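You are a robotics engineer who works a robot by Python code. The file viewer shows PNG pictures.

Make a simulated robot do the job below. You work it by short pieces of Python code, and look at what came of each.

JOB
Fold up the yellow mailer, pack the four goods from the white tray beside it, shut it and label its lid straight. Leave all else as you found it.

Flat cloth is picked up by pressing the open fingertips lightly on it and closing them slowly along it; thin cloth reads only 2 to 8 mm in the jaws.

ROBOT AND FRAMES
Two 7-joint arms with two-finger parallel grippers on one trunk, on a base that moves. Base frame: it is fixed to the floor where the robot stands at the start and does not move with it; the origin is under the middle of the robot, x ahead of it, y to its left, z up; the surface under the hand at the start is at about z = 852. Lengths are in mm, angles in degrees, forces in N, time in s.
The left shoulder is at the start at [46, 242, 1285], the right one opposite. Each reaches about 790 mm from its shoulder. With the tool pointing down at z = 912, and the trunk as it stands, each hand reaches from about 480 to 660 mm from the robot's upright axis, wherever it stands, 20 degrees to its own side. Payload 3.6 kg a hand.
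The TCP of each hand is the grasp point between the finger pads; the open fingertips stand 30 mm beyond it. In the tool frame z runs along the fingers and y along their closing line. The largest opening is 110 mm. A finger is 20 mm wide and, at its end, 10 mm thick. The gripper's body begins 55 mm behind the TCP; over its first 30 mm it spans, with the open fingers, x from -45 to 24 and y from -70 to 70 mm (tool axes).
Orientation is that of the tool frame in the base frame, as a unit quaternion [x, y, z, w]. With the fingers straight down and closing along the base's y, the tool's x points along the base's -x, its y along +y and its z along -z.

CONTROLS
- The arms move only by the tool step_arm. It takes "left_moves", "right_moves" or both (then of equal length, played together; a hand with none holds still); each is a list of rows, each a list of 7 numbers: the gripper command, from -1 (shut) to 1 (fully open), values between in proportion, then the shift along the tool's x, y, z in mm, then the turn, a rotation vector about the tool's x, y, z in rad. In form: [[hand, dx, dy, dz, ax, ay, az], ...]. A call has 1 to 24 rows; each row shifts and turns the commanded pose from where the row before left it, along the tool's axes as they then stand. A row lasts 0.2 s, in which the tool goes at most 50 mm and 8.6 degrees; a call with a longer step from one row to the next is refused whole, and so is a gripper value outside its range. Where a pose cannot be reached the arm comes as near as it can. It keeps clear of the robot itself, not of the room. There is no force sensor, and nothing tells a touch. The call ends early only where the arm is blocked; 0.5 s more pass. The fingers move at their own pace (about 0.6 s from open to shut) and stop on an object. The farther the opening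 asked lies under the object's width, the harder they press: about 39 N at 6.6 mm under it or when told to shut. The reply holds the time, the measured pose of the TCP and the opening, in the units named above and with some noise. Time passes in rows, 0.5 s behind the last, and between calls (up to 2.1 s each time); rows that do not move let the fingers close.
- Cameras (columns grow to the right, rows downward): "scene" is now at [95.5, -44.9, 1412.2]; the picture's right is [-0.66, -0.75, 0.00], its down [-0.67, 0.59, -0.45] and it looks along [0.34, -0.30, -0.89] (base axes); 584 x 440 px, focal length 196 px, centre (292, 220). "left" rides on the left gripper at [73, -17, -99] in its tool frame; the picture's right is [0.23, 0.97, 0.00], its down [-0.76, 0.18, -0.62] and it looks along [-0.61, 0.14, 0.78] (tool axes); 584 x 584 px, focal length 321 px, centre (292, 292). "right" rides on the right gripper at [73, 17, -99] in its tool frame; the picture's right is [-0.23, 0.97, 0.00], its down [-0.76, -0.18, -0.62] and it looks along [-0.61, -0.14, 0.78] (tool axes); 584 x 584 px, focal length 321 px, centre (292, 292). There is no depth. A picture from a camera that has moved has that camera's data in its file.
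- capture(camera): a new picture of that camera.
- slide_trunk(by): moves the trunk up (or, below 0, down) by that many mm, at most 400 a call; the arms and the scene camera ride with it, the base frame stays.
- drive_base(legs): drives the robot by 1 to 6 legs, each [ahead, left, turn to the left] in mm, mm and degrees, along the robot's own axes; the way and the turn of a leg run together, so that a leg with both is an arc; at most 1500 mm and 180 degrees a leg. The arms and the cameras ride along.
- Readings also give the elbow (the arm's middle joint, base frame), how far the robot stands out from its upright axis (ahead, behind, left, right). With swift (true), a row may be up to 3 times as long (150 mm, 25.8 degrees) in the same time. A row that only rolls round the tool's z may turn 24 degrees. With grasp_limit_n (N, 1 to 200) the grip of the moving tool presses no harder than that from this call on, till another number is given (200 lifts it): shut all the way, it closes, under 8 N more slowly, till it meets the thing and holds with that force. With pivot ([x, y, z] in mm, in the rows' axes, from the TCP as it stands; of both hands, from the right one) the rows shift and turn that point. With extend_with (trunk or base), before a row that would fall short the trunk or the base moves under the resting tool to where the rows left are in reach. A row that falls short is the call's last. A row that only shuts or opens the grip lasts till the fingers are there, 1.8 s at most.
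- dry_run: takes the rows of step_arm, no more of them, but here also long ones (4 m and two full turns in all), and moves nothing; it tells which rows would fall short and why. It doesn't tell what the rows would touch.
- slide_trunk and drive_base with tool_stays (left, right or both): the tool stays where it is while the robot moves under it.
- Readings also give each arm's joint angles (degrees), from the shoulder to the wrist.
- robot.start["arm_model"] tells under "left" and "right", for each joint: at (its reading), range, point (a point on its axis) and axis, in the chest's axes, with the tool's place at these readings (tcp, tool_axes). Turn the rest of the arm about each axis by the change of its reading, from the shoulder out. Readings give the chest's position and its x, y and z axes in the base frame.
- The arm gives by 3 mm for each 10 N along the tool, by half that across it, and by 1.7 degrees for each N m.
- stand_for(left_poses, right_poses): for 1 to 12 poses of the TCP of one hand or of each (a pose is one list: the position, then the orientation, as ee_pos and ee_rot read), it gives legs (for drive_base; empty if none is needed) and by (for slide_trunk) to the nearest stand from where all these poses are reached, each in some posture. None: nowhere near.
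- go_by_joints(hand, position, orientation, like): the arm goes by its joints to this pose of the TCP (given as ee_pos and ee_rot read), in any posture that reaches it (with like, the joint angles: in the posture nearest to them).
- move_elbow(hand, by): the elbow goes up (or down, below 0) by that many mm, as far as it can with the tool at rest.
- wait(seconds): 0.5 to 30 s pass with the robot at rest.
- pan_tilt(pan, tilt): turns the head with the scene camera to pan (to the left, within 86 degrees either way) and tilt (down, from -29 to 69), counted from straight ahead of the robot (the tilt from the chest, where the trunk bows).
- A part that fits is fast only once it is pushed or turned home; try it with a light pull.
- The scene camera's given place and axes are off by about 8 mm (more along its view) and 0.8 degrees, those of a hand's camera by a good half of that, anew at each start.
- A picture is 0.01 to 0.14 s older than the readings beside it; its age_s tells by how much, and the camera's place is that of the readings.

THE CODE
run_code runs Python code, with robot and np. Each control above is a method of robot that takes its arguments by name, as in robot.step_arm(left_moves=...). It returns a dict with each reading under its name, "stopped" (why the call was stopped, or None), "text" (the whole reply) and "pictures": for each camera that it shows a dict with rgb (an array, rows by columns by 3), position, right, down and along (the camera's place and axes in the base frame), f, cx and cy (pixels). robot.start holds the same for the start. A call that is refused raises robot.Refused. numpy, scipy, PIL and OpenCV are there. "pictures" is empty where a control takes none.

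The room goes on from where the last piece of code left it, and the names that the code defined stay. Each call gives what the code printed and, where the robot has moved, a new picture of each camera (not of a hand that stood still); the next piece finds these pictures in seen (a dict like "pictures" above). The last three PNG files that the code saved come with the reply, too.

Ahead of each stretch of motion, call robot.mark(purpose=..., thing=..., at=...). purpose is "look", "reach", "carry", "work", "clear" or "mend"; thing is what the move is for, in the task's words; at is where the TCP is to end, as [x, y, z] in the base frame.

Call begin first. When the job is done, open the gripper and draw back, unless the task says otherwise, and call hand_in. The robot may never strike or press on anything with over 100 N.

Request:
begin()

```text
The code runs in /workdir/runs/start0.
clock: 0.0
left_ee_pos: [411.1, -33.6, 984.8]
left_ee_rot: [-0.001, 1.0, 0.0, 0.0]
left_grip_width: 110.0
left_joint angles: [88.9, 5.1, -103.8, 89.0, -121.8, 90.2, -121.5]
left_elbow: [358.3, 241.0, 1249.5]
right_ee_pos: [277.1, -385.7, 1010.7]
right_ee_rot: [0.001, 1.0, 0.001, 0.001]
right_grip_width: 109.7
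right_joint angles: [-7.5, 105.6, -16.7, 135.0, -118.6, 69.4, -152.2]
right_elbow: [86.9, -545.9, 1352.3]
trunk travel left (down, up): [-400.0, 363.0]
robot x, y, heading: [0.3, 4.1, 0.2]
stands out: [469.0, 272.0, 306.0, 620.0]
chest position: [27.6, -0.4, 1287.0]
chest axes: [[0.9973, 0.0, -0.0733], [0.0, 1.0, 0.0002], [0.0733, -0.0002, 0.9973]]
head pan, tilt: [-41.2, 63.1]
at 0 s; pictures: scene, right, left
```

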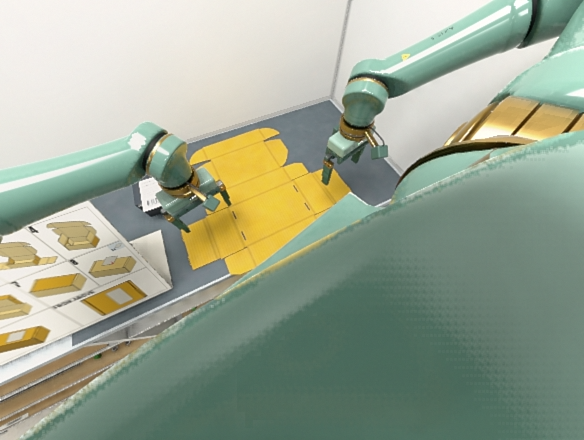

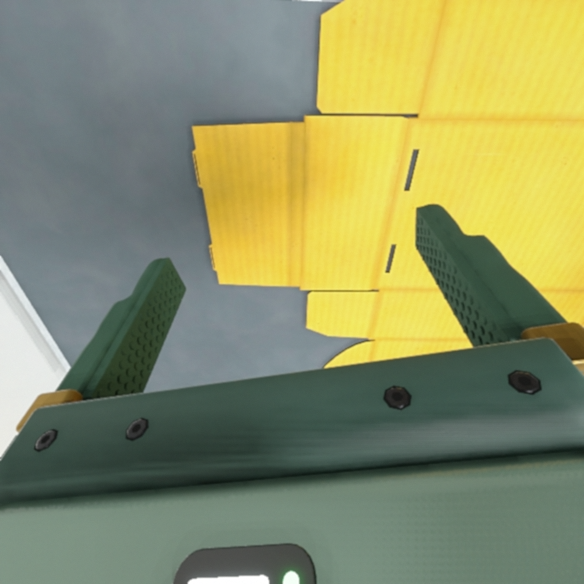

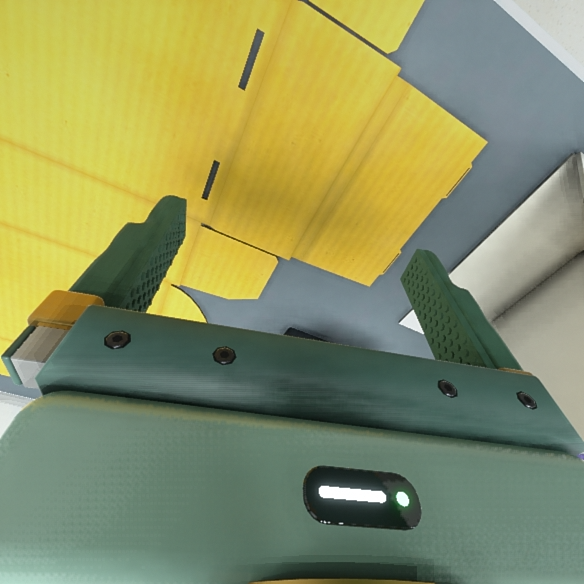

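```python
import numpy as np, cv2
from PIL import Image
s=robot.start
print(s.keys())
for k,v in s.items():
    if k not in('pictures',): print(k, v)
for c,p in s['pictures'].items():
    print(c,{k:(v if k!='rgb' else v.shape) for k,v in p.items()})
im=Image.fromarray(s['pictures']['scene']['rgb'])
im.resize((1752,1320),Image.LANCZOS).save('a.png')
```

```text
dict_keys(['stopped', 'text', 'clock', 'left_ee_pos', 'left_ee_rot', 'left_grip_width', 'left_joint angles', 'left_elbow', 'right_ee_pos', 'right_ee_rot', 'right_grip_width', 'right_joint angles', 'right_elbow', 'trunk travel left (down, up)', 'robot x, y, heading', 'stands out', 'chest position', 'chest axes', 'head pan, tilt', 'pictures', 'arm_model'])
stopped None
text clock: 0.0
left_ee_pos: [411.1, -33.6, 984.8]
left_ee_rot: [-0.001, 1.0, 0.0, 0.0]
left_grip_width: 110.0
left_joint angles: [88.9, 5.1, -103.8, 89.0, -121.8, 90.2, -121.5]
left_elbow: [358.3, 241.0, 1249.5]
right_ee_pos: [277.1, -385.7, 1010.7]
right_ee_rot: [0.001, 1.0, 0.001, 0.001]
right_grip_width: 109.7
right_joint angles: [-7.5, 105.6, -16.7, 135.0, -118.6, 69.4, -152.2]
right_elbow: [86.9, -545.9, 1352.3]
trunk travel left (down, up): [-400.0, 363.0]
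robot x, y, heading: [0.3, 4.1, 0.2]
stands out: [469.0, 272.0, 306.0, 620.0]
chest position: [27.6, -0.4, 1287.0]
chest axes: [[0.9973, 0.0, -0.0733], [0.0, 1.0, 0.0002], [0.0733, -0.0002, 0.9973]]
head pan, tilt: [-41.2, 63.1]
clock 0.0
left_ee_pos [411.1, -33.6, 984.8]
left_ee_rot [-0.001, 1.0, 0.0, 0.0]
left_grip_width 110.0
left_joint angles [88.9, 5.1, -103.8, 89.0, -121.8, 90.2, -121.5]
left_elbow [358.3, 241.0, 1249.5]
right_ee_pos [277.1, -385.7, 1010.7]
right_ee_rot [0.001, 1.0, 0.001, 0.001]
right_grip_width 109.7
right_joint angles [-7.5, 105.6, -16.7, 135.0, -118.6, 69.4, -152.2]
right_elbow [86.9, -545.9, 1352.3]
trunk travel left (down, up) [-400.0, 363.0]
robot x, y, heading [0.3, 4.1, 0.2]
stands out [469.0, 272.0, 306.0, 620.0]
chest position [27.6, -0.4, 1287.0]
chest axes [[0.9973, 0.0, -0.0733], [0.0, 1.0, 0.0002], [0.0733, -0.0002, 0.9973]]
head pan, tilt [-41.2, 63.1]
arm_model {'left': {'at': [88.93, 5.11, -103.79, 88.99, -121.81, 90.23, -121.49], 'range': [[-66.0, 170.0], [-23.0, 147.0], [-147.0, 147.0], [2.0, 144.0], [-164.0, 164.0], [-164.0, 164.0], [-172.0, 172.0]], 'point': [[19.5, 174.0, 0.2], [19.5, 242.0, 0.2], [112.7, 250.3, -1.5], [332.6, 241.6, -12.5], [370.8, 155.7, -35.0], [390.3, -33.5, -82.0], [394.3, -33.5, -136.9]], 'axis': [[0.0, -1.0, 0.0002], [0.0183, 0.0002, 0.9998], [-0.9959, -0.089, 0.0182], [-0.039, 0.2373, -0.9707], [-0.0996, 0.9656, 0.2401], [0.6996, 0.4527, 0.5528], [-0.0734, 0.0004, 0.9973]], 'slides': [False, False, False, False, False, False, False], 'tcp': [404.2, -33.5, -271.5], 'tool_axes': [[-0.9973, -0.0002, -0.0734], [-0.0002, 1.0, -0.0004], [0.0734, -0.0004, -0.9973]]}, 'right': {'at': [-7.48, 105.57, -16.7, 134.99, -118.65, 69.35, -152.15], 'range': [[-66.0, 170.0], [-23.0, 147.0], [-147.0, 147.0], [2.0, 144.0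], [-164.0, 164.0], [-164.0, 164.0], [-172.0, 172.0]], 'point': [[19.5, -173.4, 0.3], [19.5, -241.4, 0.3], [22.7, -331.6, 25.2], [57.0, -544.2, 71.8], [133.8, -508.0, 25.7], [255.6, -385.3, -66.4], [259.6, -385.3, -121.3]], 'axis': [[0.0, -1.0, 0.0002], [-0.9915, 0.0, 0.1298], [0.0348, -0.9632, 0.2664], [0.4047, 0.2573, 0.8775], [0.6217, 0.6263, -0.4704], [-0.3667, 0.7656, -0.5285], [0.0732, -0.0001, -0.9973]], 'slides': [False, False, False, False, False, False, False], 'tcp': [269.5, -385.3, -255.9], 'tool_axes': [[-0.9973, 0.0001, -0.0732], [0.0001, 1.0, -0.0001], [0.0732, -0.0001, -0.9973]]}}
scene {'position': array([  95.5,  -44.9, 1412.2]), 'right': array([-6.583e-01, -7.527e-01,  1.000e-04]), 'down': array([-0.6712,  0.587 , -0.4526]), 'along': array([ 0.3406, -0.2981, -0.8917]), 'f': 196.2, 'cx': 292.0, 'cy': 220.0, 'age_s': 0.029, 'rgb': (440, 584, 3)}
right {'position': array([ 204.2, -367.4, 1108.9]), 'right': array([ 2.277e-01,  9.737e-01, -4.000e-04]), 'down': array([ 0.7617, -0.1779,  0.6229]), 'along': array([ 0.6065, -0.1421, -0.7823]), 'f': 320.7, 'cx': 292.0, 'cy': 292.0, 'age_s': 0.031, 'rgb': (584, 584, 3)}
left {'position': array([ 337.7,  -51.1, 1084.3]), 'right': array([-0.2257,  0.9742, -0.0012]), 'down': array([0.7617, 0.1772, 0.6232]), 'along': array([ 0.6074,  0.1397, -0.782 ]), 'f': 320.7, 'cx': 292.0, 'cy': 292.0, 'age_s': 0.023, 'rgb': (584, 584, 3)}
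at 0 s; pictures: a.png
```

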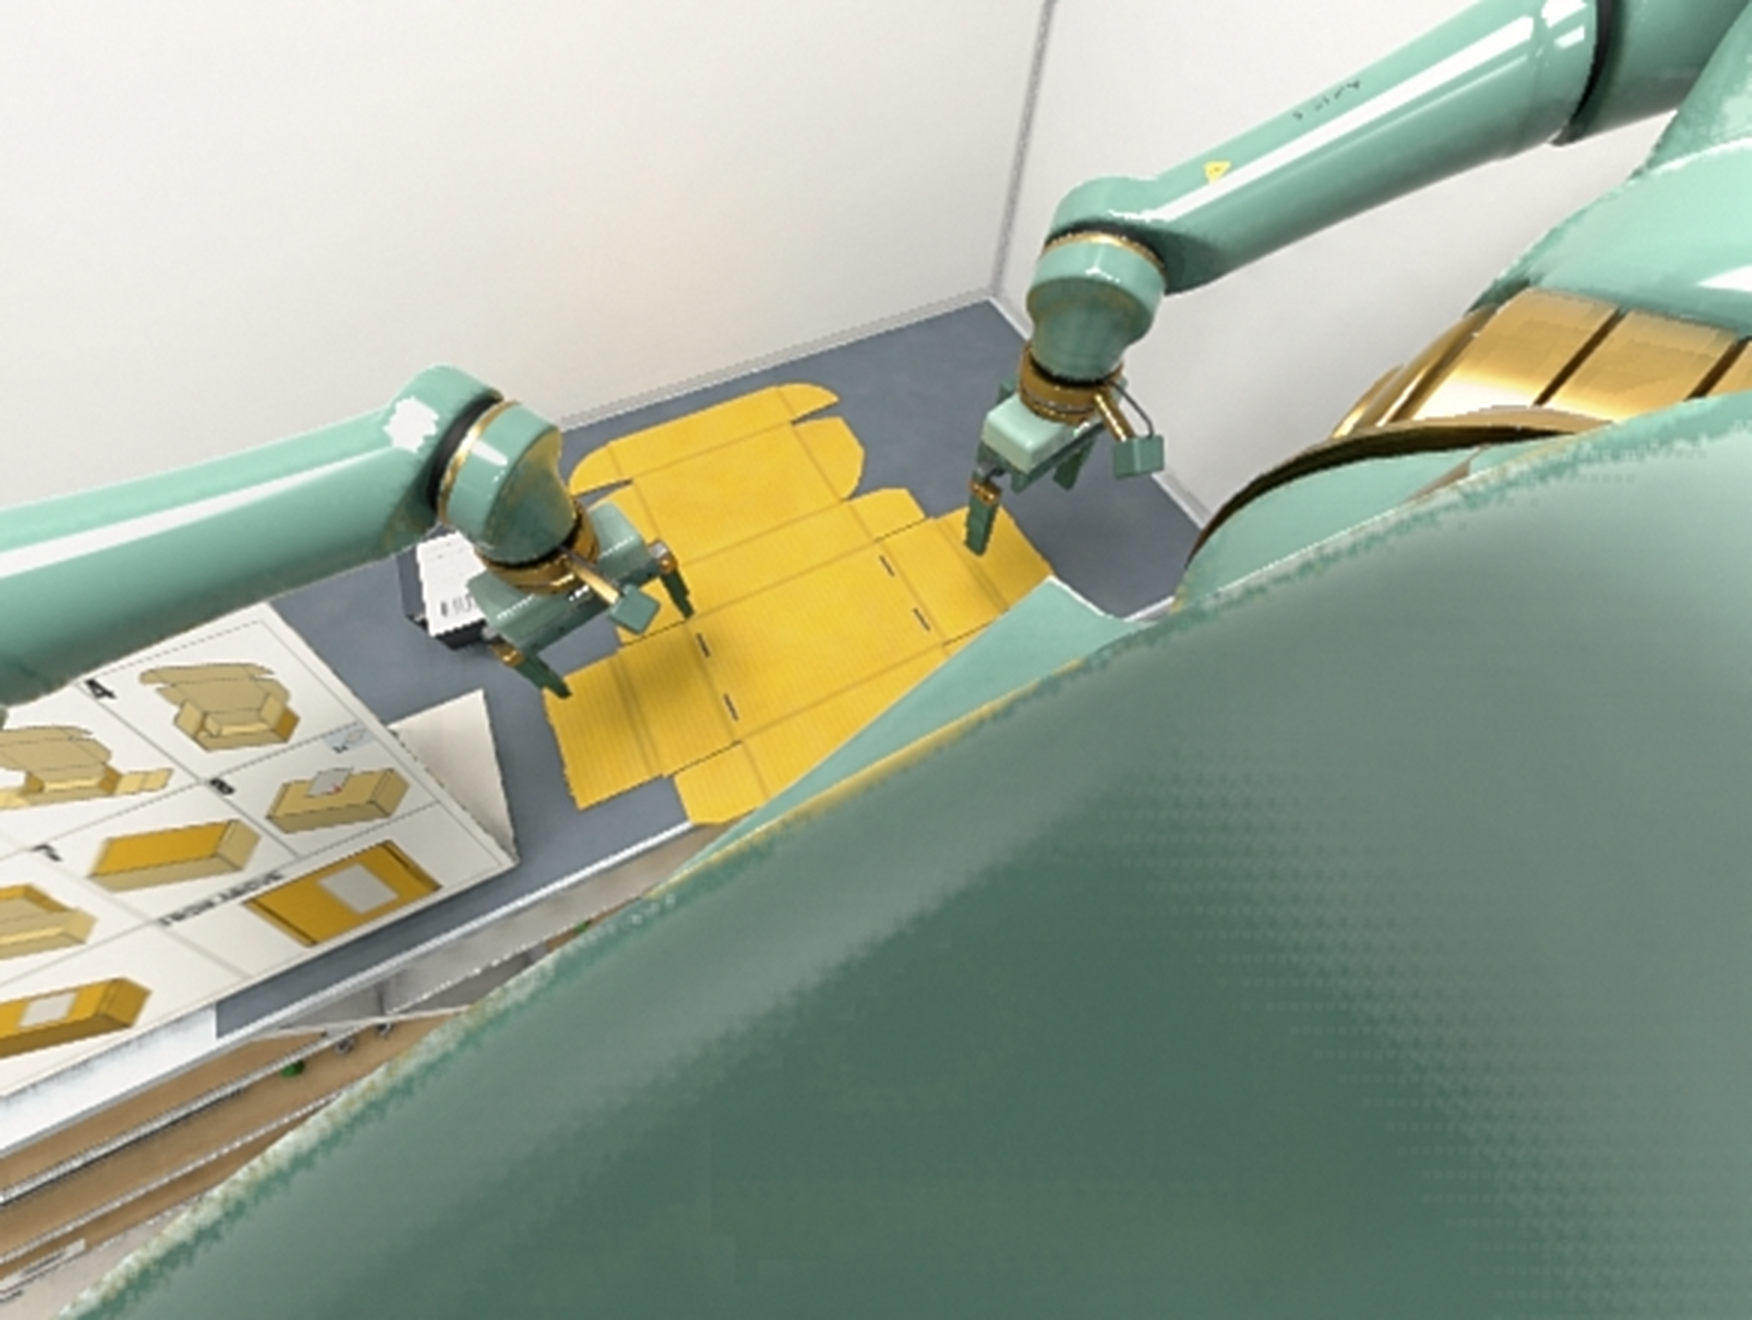

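```python
from scipy.spatial.transform import Rotation as R
def ray(p,u,v):
    d=np.array(p['along'])+np.array(p['right'])*(u-p['cx'])/p['f']+np.array(p['down'])*(v-p['cy'])/p['f']
    return d/np.linalg.norm(d)
def onz(p,u,v,z=852):
    d=ray(p,u,v);o=np.array(p['position']);return o+d*(z-o[2])/d[2]
def proj(p,X):
    X=np.array(X,float)-np.array(p['position'])
    a=X@np.array(p['along'])
    return np.stack([p['cx']+p['f']*(X@np.array(p['right']))/a,p['cy']+p['f']*(X@np.array(p['down']))/a],-1)
def ortho(p,xr,yr,z=852,sc=2,grid=50):
    xs=np.arange(xr[1],xr[0],-1/sc);ys=np.arange(yr[1],yr[0],-1/sc)
    X,Y=np.meshgrid(xs,ys,indexing='ij')
    P=np.stack([X,Y,np.full_like(X,z)],-1)
    uv=proj(p,P).astype(np.float32)
    bad=((P-np.array(p['position']))@np.array(p['along']))<=0
    uv[bad]=-100
    im=cv2.remap(np.ascontiguousarray(p['rgb']),uv[...,0],uv[...,1],cv2.INTER_CUBIC)
    if grid:
        ov=im.copy()
        for x in range(int(np.ceil(xr[0]/grid))*grid,int(xr[1]),grid):
            r=int((xr[1]-x)*sc);cv2.line(ov,(0,r),(im.shape[1],r),(255,0,0),1);cv2.putText(im,str(x),(2,r-2),0,0.45,(255,0,0),1);cv2.putText(ov,str(x),(2,r-2),0,0.45,(255,0,0),1)
        for y in range(int(np.ceil(yr[0]/grid))*grid,int(yr[1]),grid):
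            c=int((yr[1]-y)*sc);cv2.line(ov,(c,0),(c,im.shape[0]),(255,0,0),1);cv2.putText(im,str(y),(c+2,12),0,0.45,(255,0,0),1);cv2.putText(ov,str(y),(c+2,12),0,0.45,(255,0,0),1)
        im=cv2.addWeighted(im,0.7,ov,0.3,0)
    return im
def save(im,n): Image.fromarray(im).save(n)
def zoom(p,box=None,k=3,n='z.png'):
    im=Image.fromarray(p['rgb'])
    if box: im=im.crop(box)
    im.resize((int(im.width*k),int(im.height*k)),Image.LANCZOS).save(n)
P0=dict(s['pictures'])
robot.mark(purpose='look',thing='instruction sheet and white tray',at=[411,-34,985])
r=robot.pan_tilt(pan=25,tilt=45)
print(r['text'])
P1=r['pictures']
zoom(P1['scene'],None,3,'a.png')
save(ortho(P0['scene'],(150,800),(-650,250),sc=1.6),'b.png')
```

```text
clock: 1.8
left_ee_pos: [411.1, -33.6, 984.8]
left_ee_rot: [-0.001, 1.0, 0.0, 0.0]
left_grip_width: 110.0
left_joint angles: [88.9, 5.1, -103.8, 89.0, -121.8, 90.2, -121.5]
left_elbow: [358.3, 241.0, 1249.5]
right_ee_pos: [277.1, -385.6, 1010.7]
right_ee_rot: [0.001, 1.0, 0.001, 0.001]
right_grip_width: 109.7
right_joint angles: [-7.5, 105.6, -16.7, 135.0, -118.6, 69.4, -152.2]
right_elbow: [86.9, -545.9, 1352.3]
trunk travel left (down, up): [-400.0, 363.0]
robot x, y, heading: [0.3, 4.1, 0.2]
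stands out: [469.0, 272.0, 306.0, 620.0]
chest position: [27.6, -0.4, 1287.0]
chest axes: [[0.9973, 0.0, -0.0733], [0.0, 1.0, 0.0002], [0.0733, -0.0002, 0.9973]]
head pan, tilt: [24.9, 45.0]
Traceback (most recent call last):
  File "code2", line 38, in <module>
    zoom(P1['scene'],None,3,'a.png')
         ~~^^^^^^^^^
KeyError: 'scene'
at 2 s; pictures: scene
```

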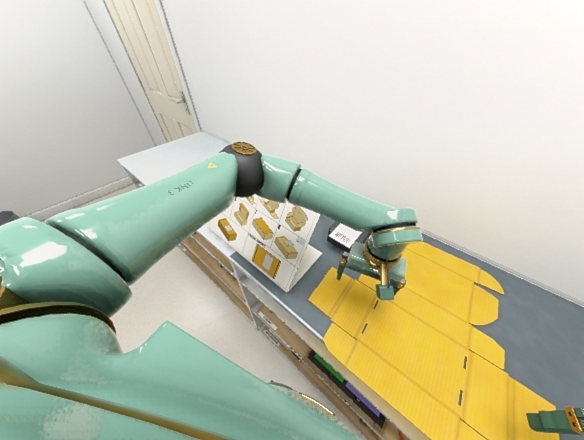

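```python
P1=dict(seen)
zoom(P1['scene'],(150,100,584,440),4,'a.png')
save(ortho(P0['scene'],(150,800),(-650,350),sc=1.6),'b.png')
save(ortho(P1['scene'],(50,800),(-500,900),sc=1.2),'c.png')
```

```text
at 2 s; pictures: a.png, b.png, c.png
```

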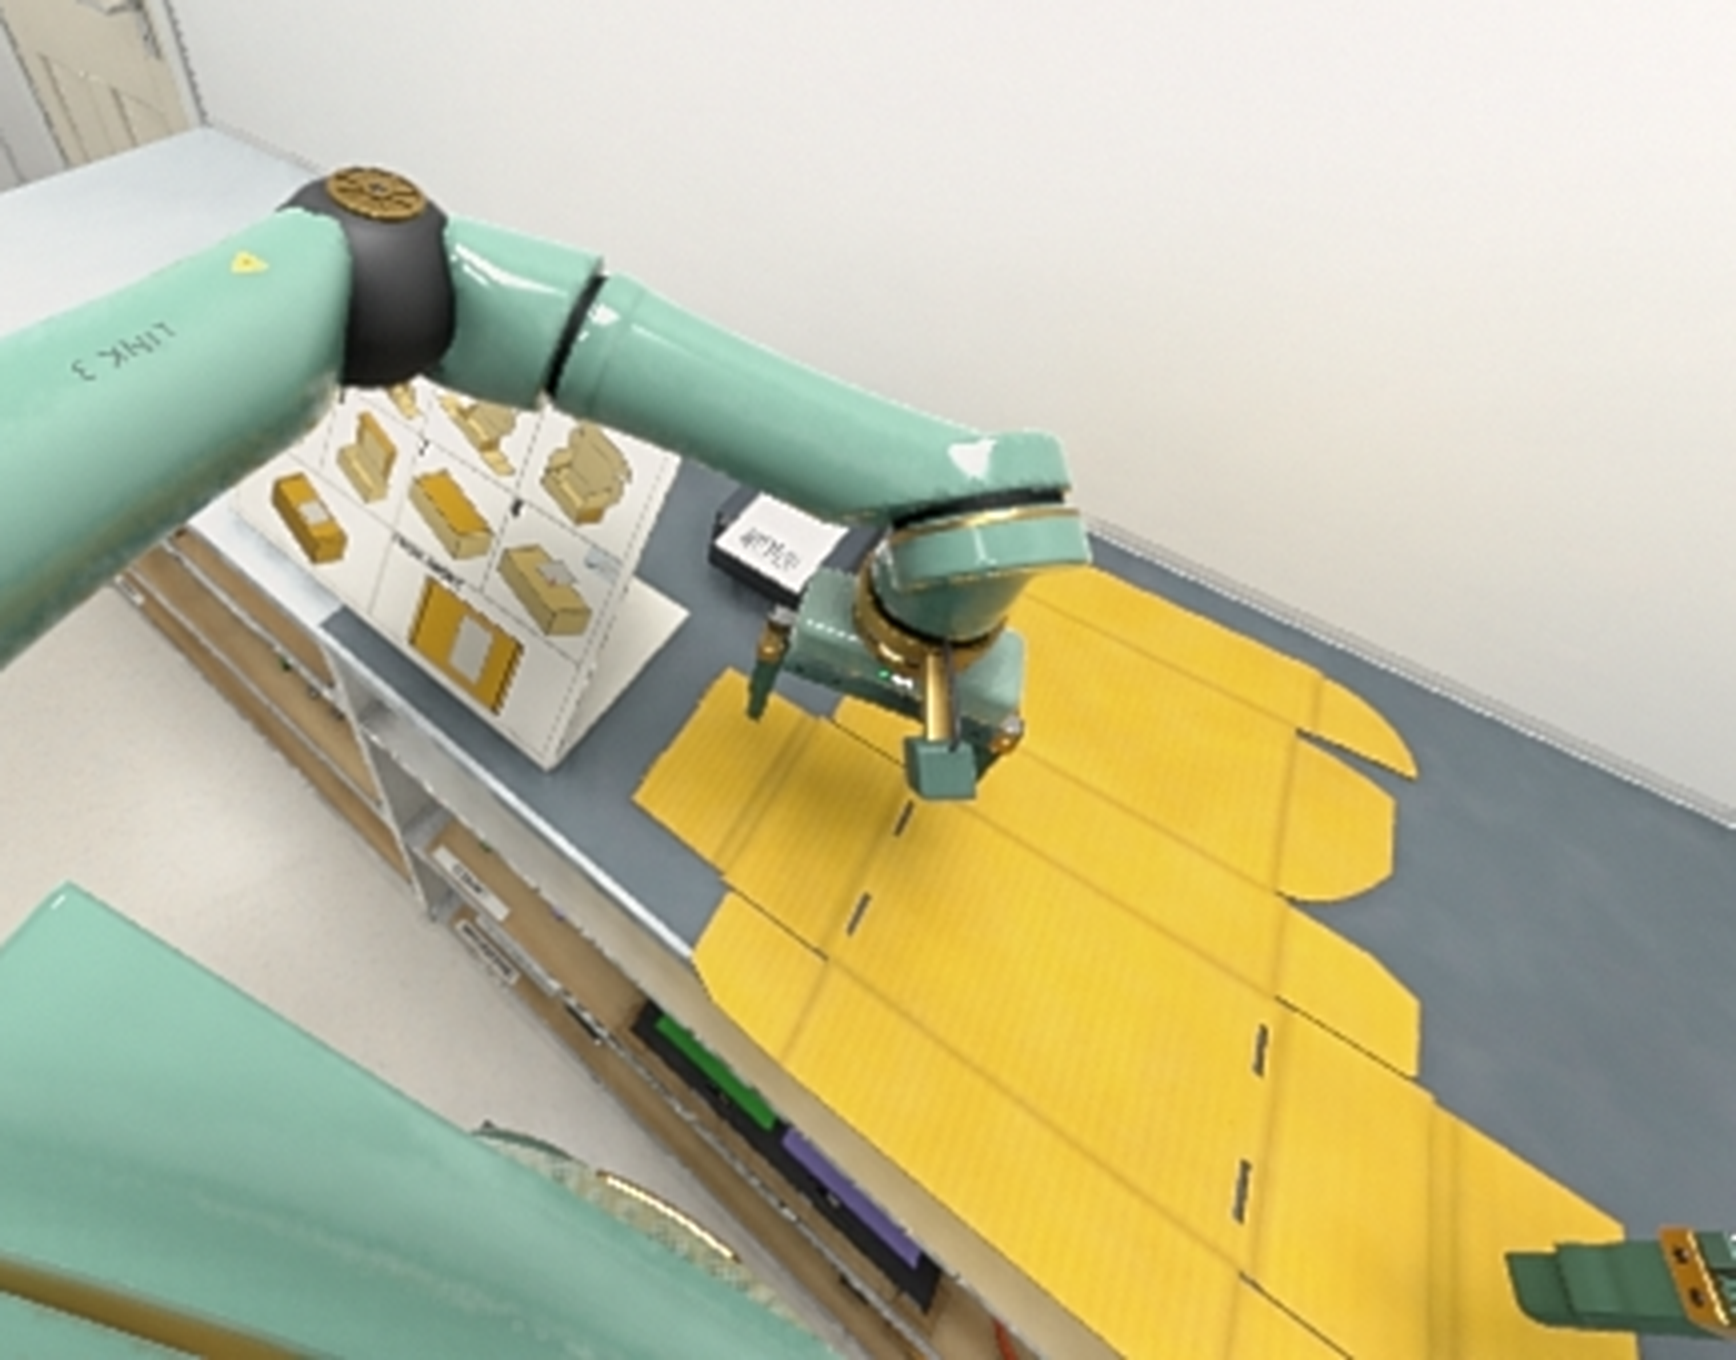

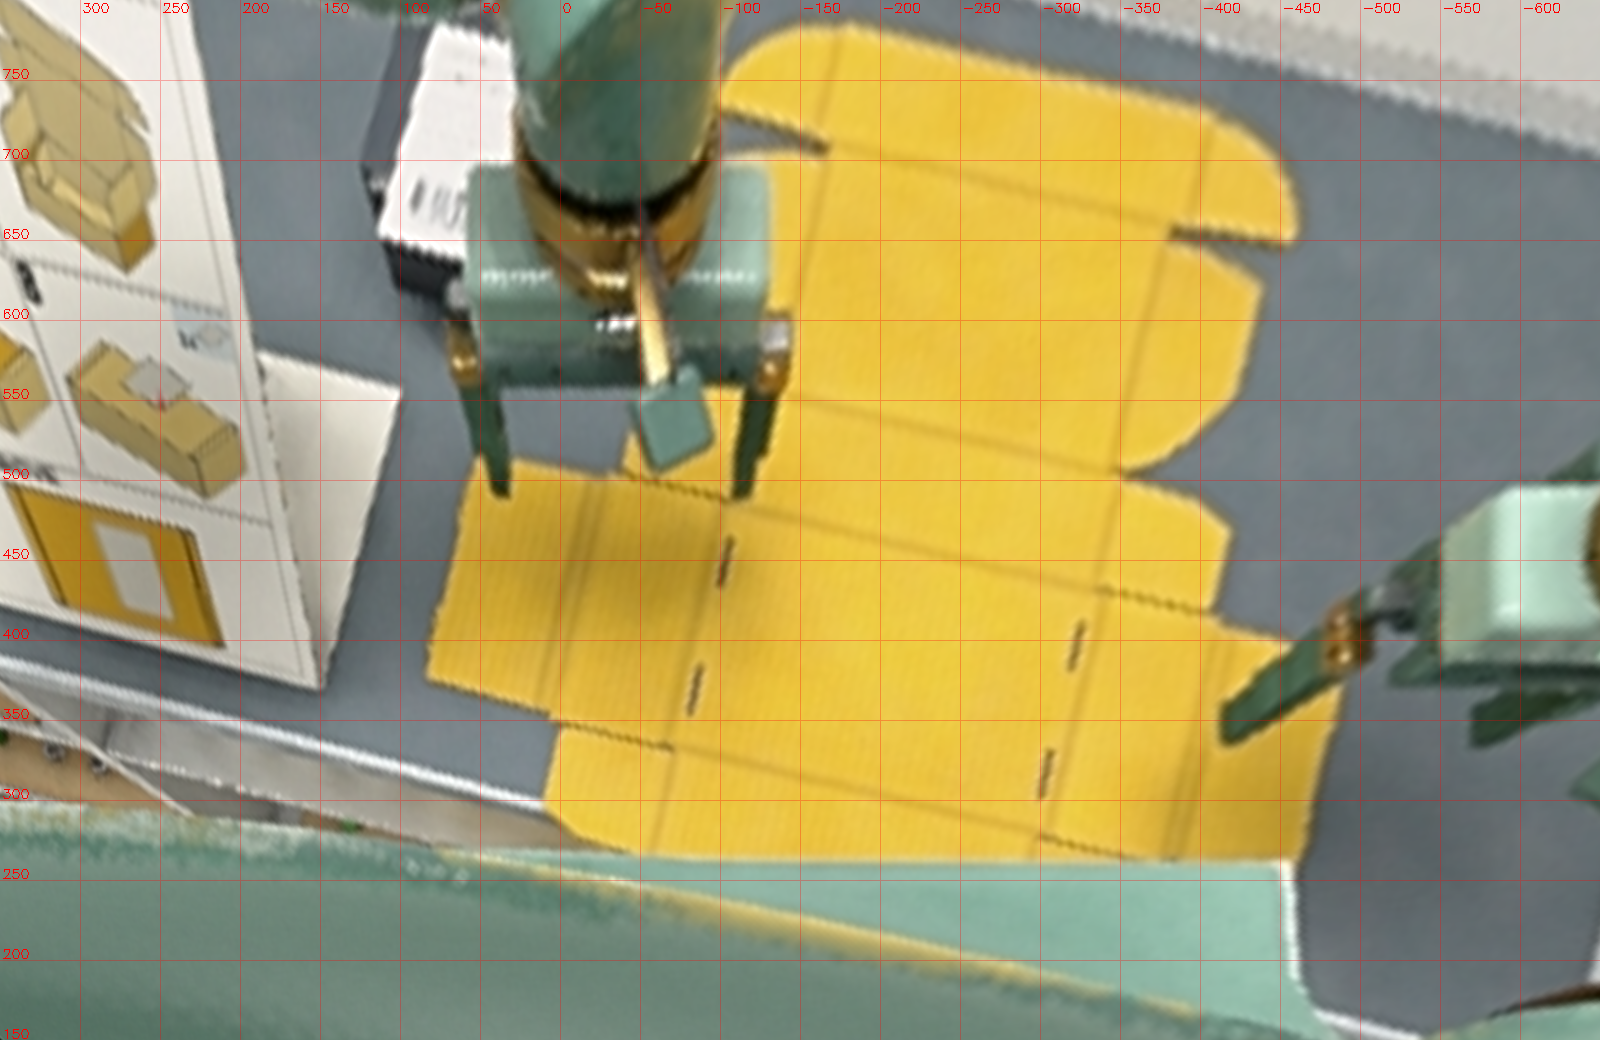

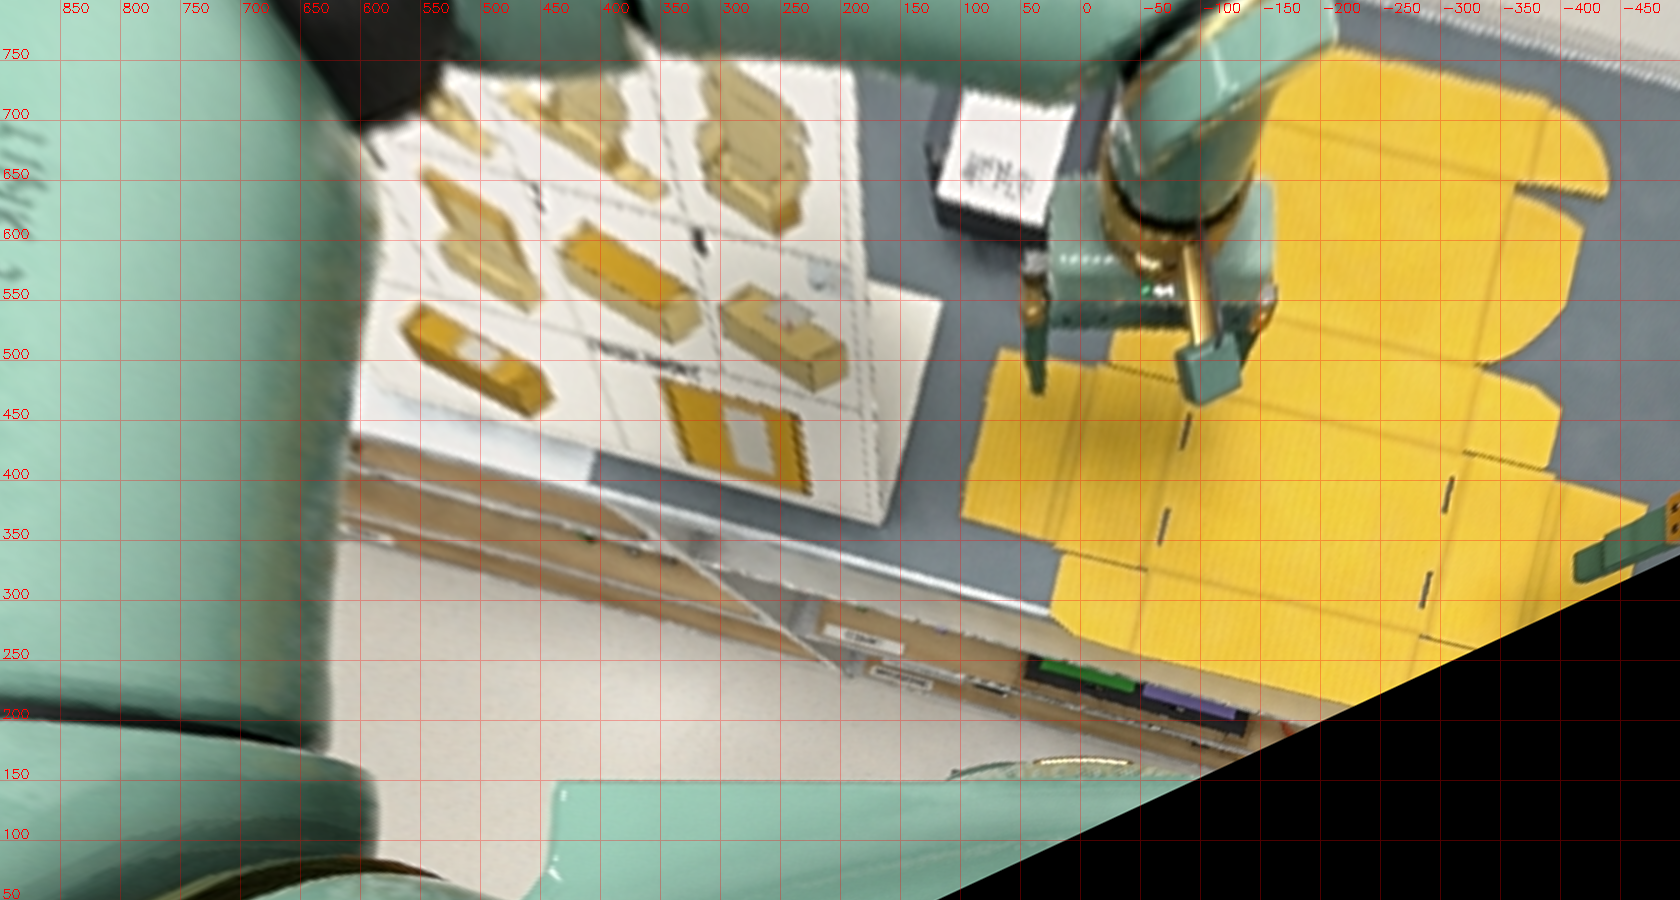

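```python
robot.mark(purpose='look',thing='yellow mailer and white tray',at=[411,-34,985])
r=robot.pan_tilt(pan=-13,tilt=48)
p=robot.capture(camera='scene')['pictures']['scene']
P2=p
zoom(p,None,3,'a.png')
save(ortho(p,(50,900),(-800,500),sc=1.2),'c.png')
```

```text
at 3 s; pictures: scene, a.png, c.png
```

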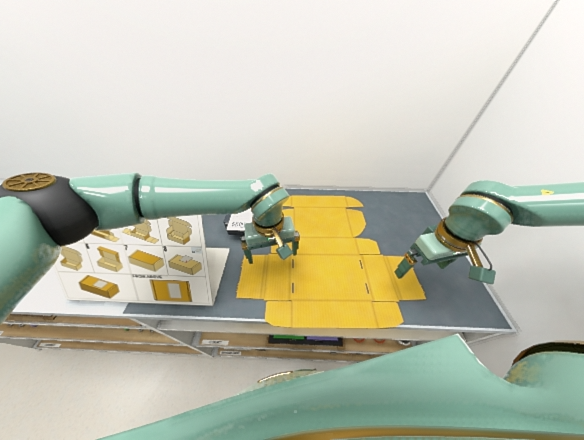

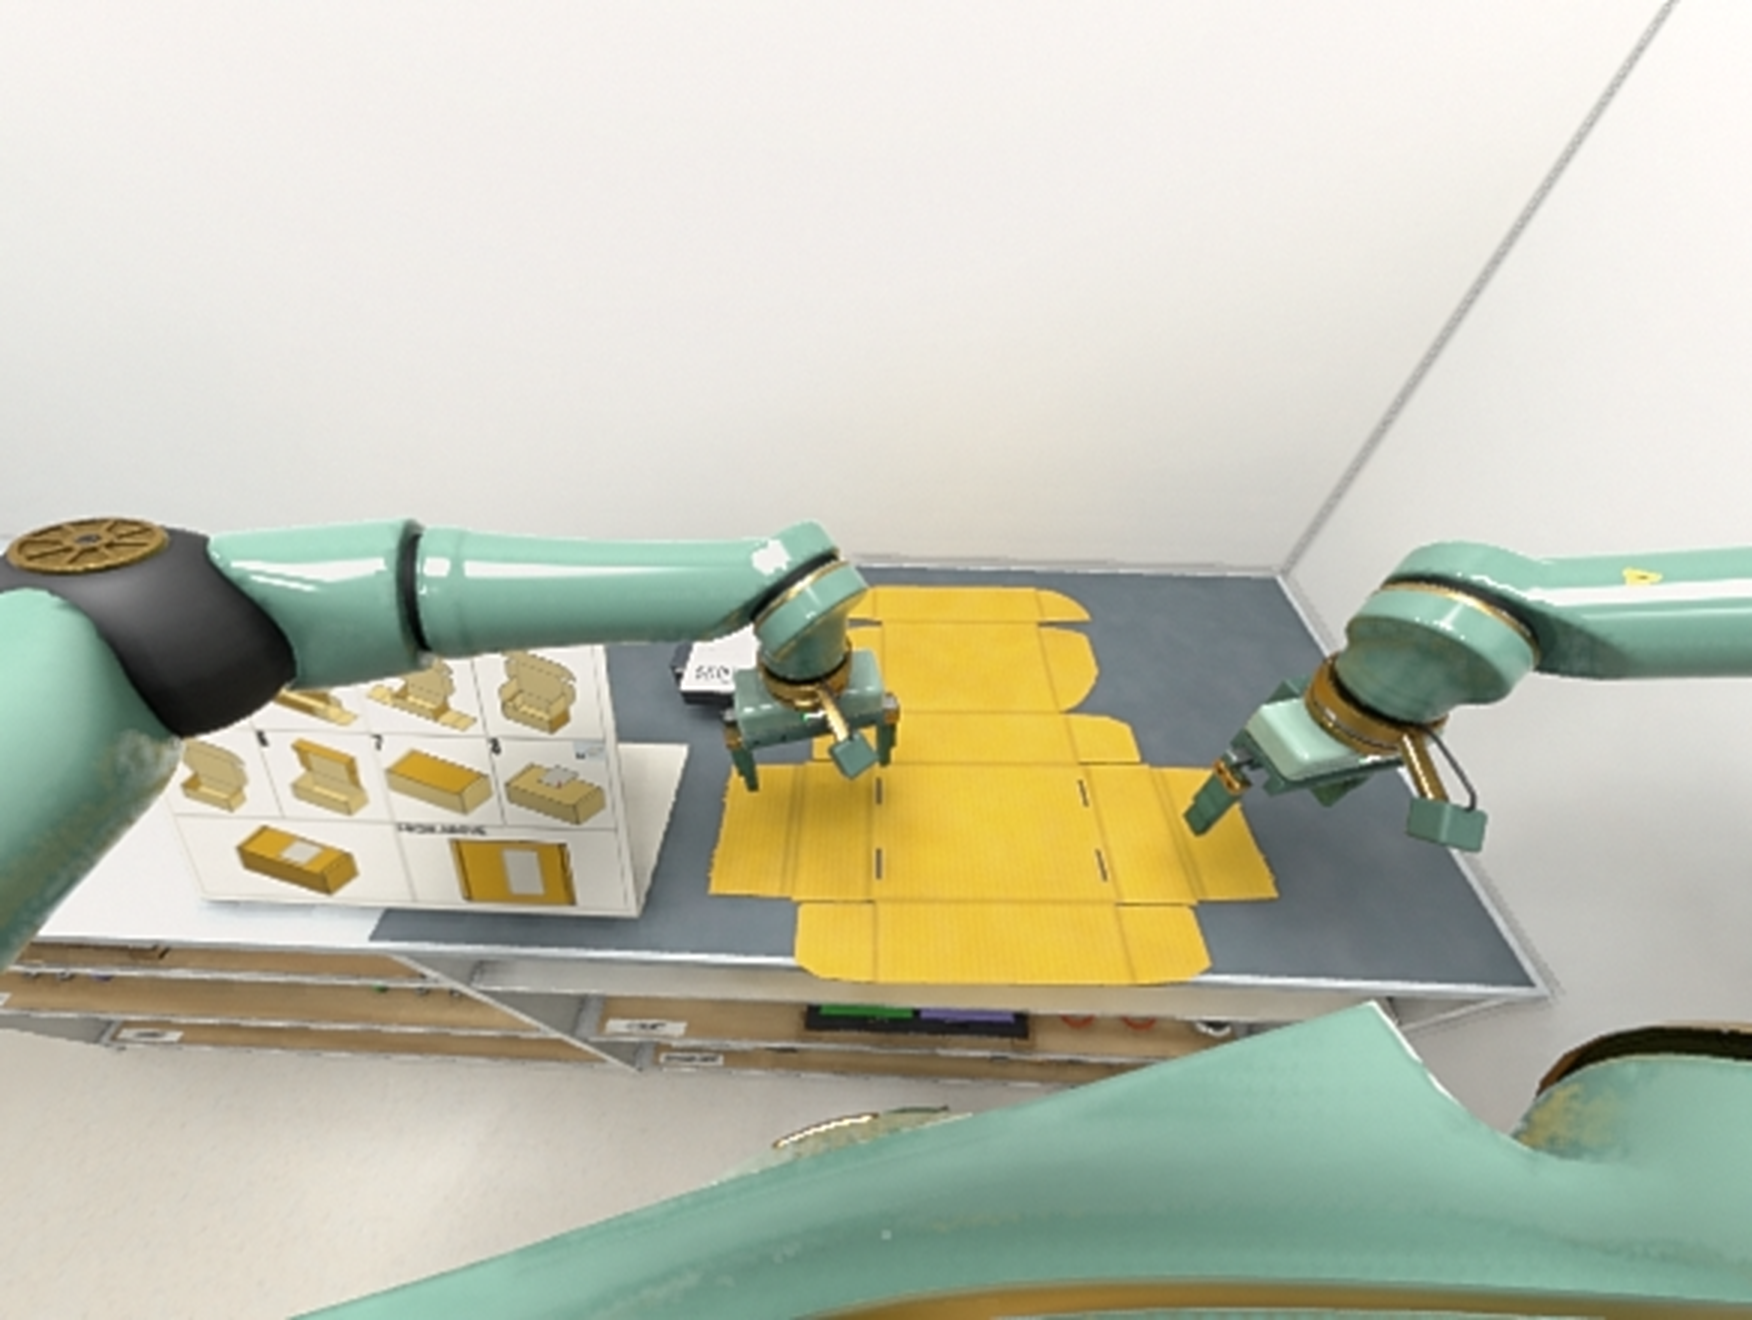

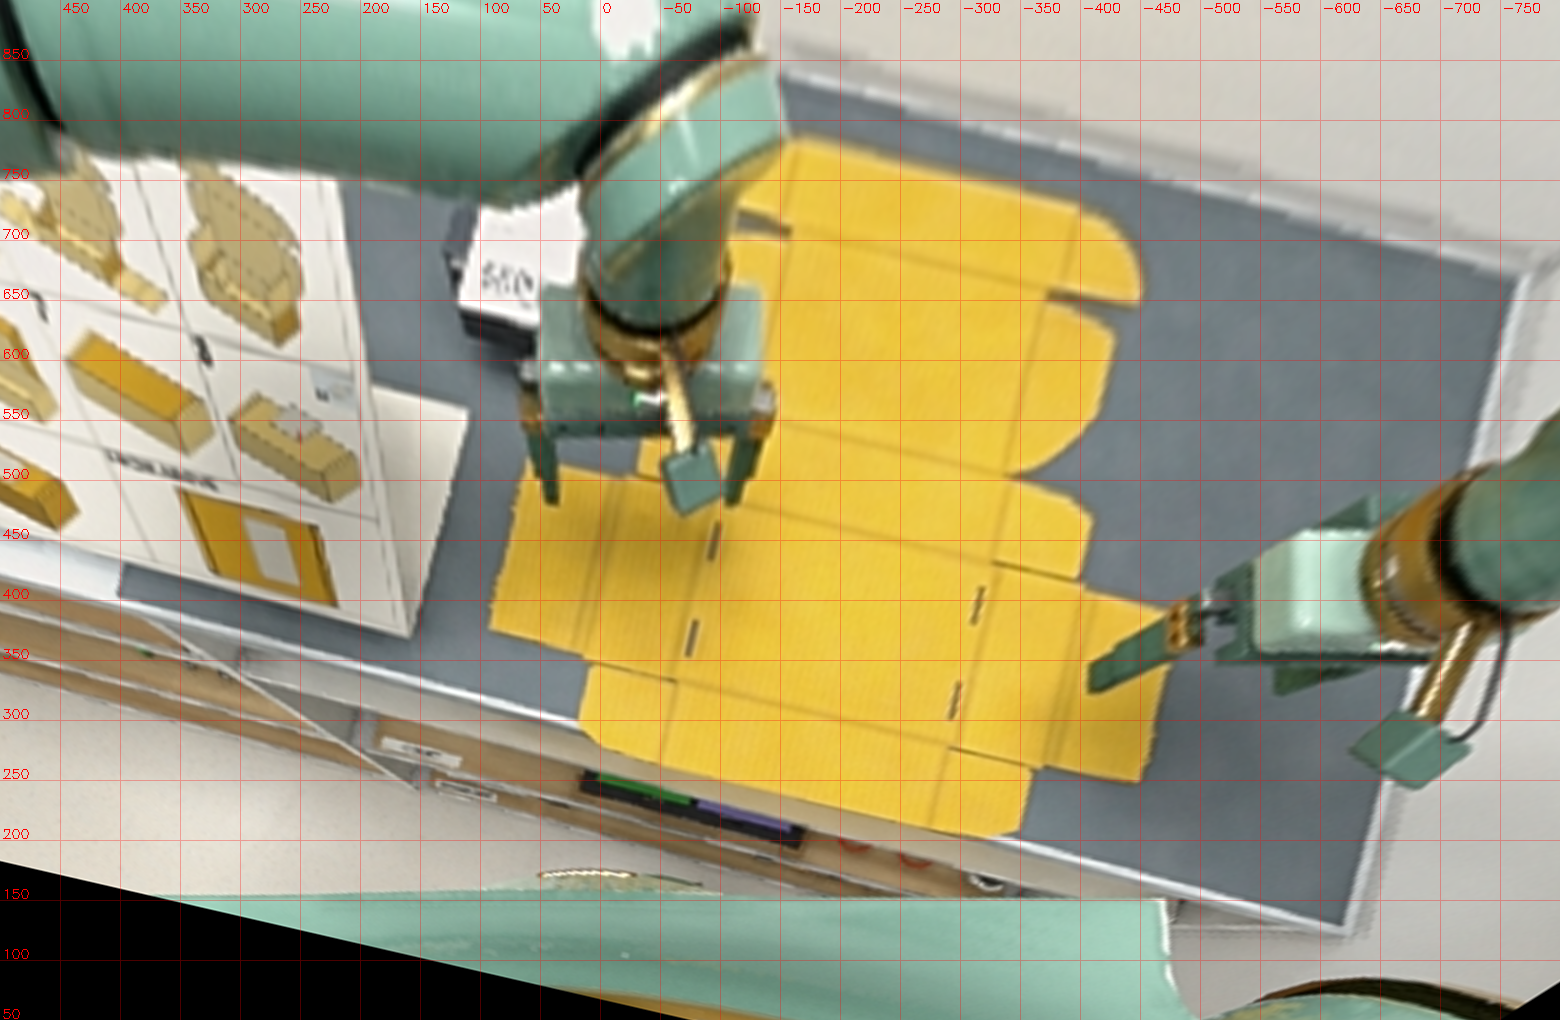

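```python
PL=robot.capture(camera='left')['pictures']['left']
PR=robot.capture(camera='right')['pictures']['right']
save(ortho(PL,(280,700),(-250,250),z=855,sc=3),'a.png')
save(ortho(PR,(170,600),(-650,-150),z=855,sc=3),'b.png')
zoom(PL,None,2.5,'c.png')
```

```text
at 3 s; pictures: a.png, b.png, c.png
```

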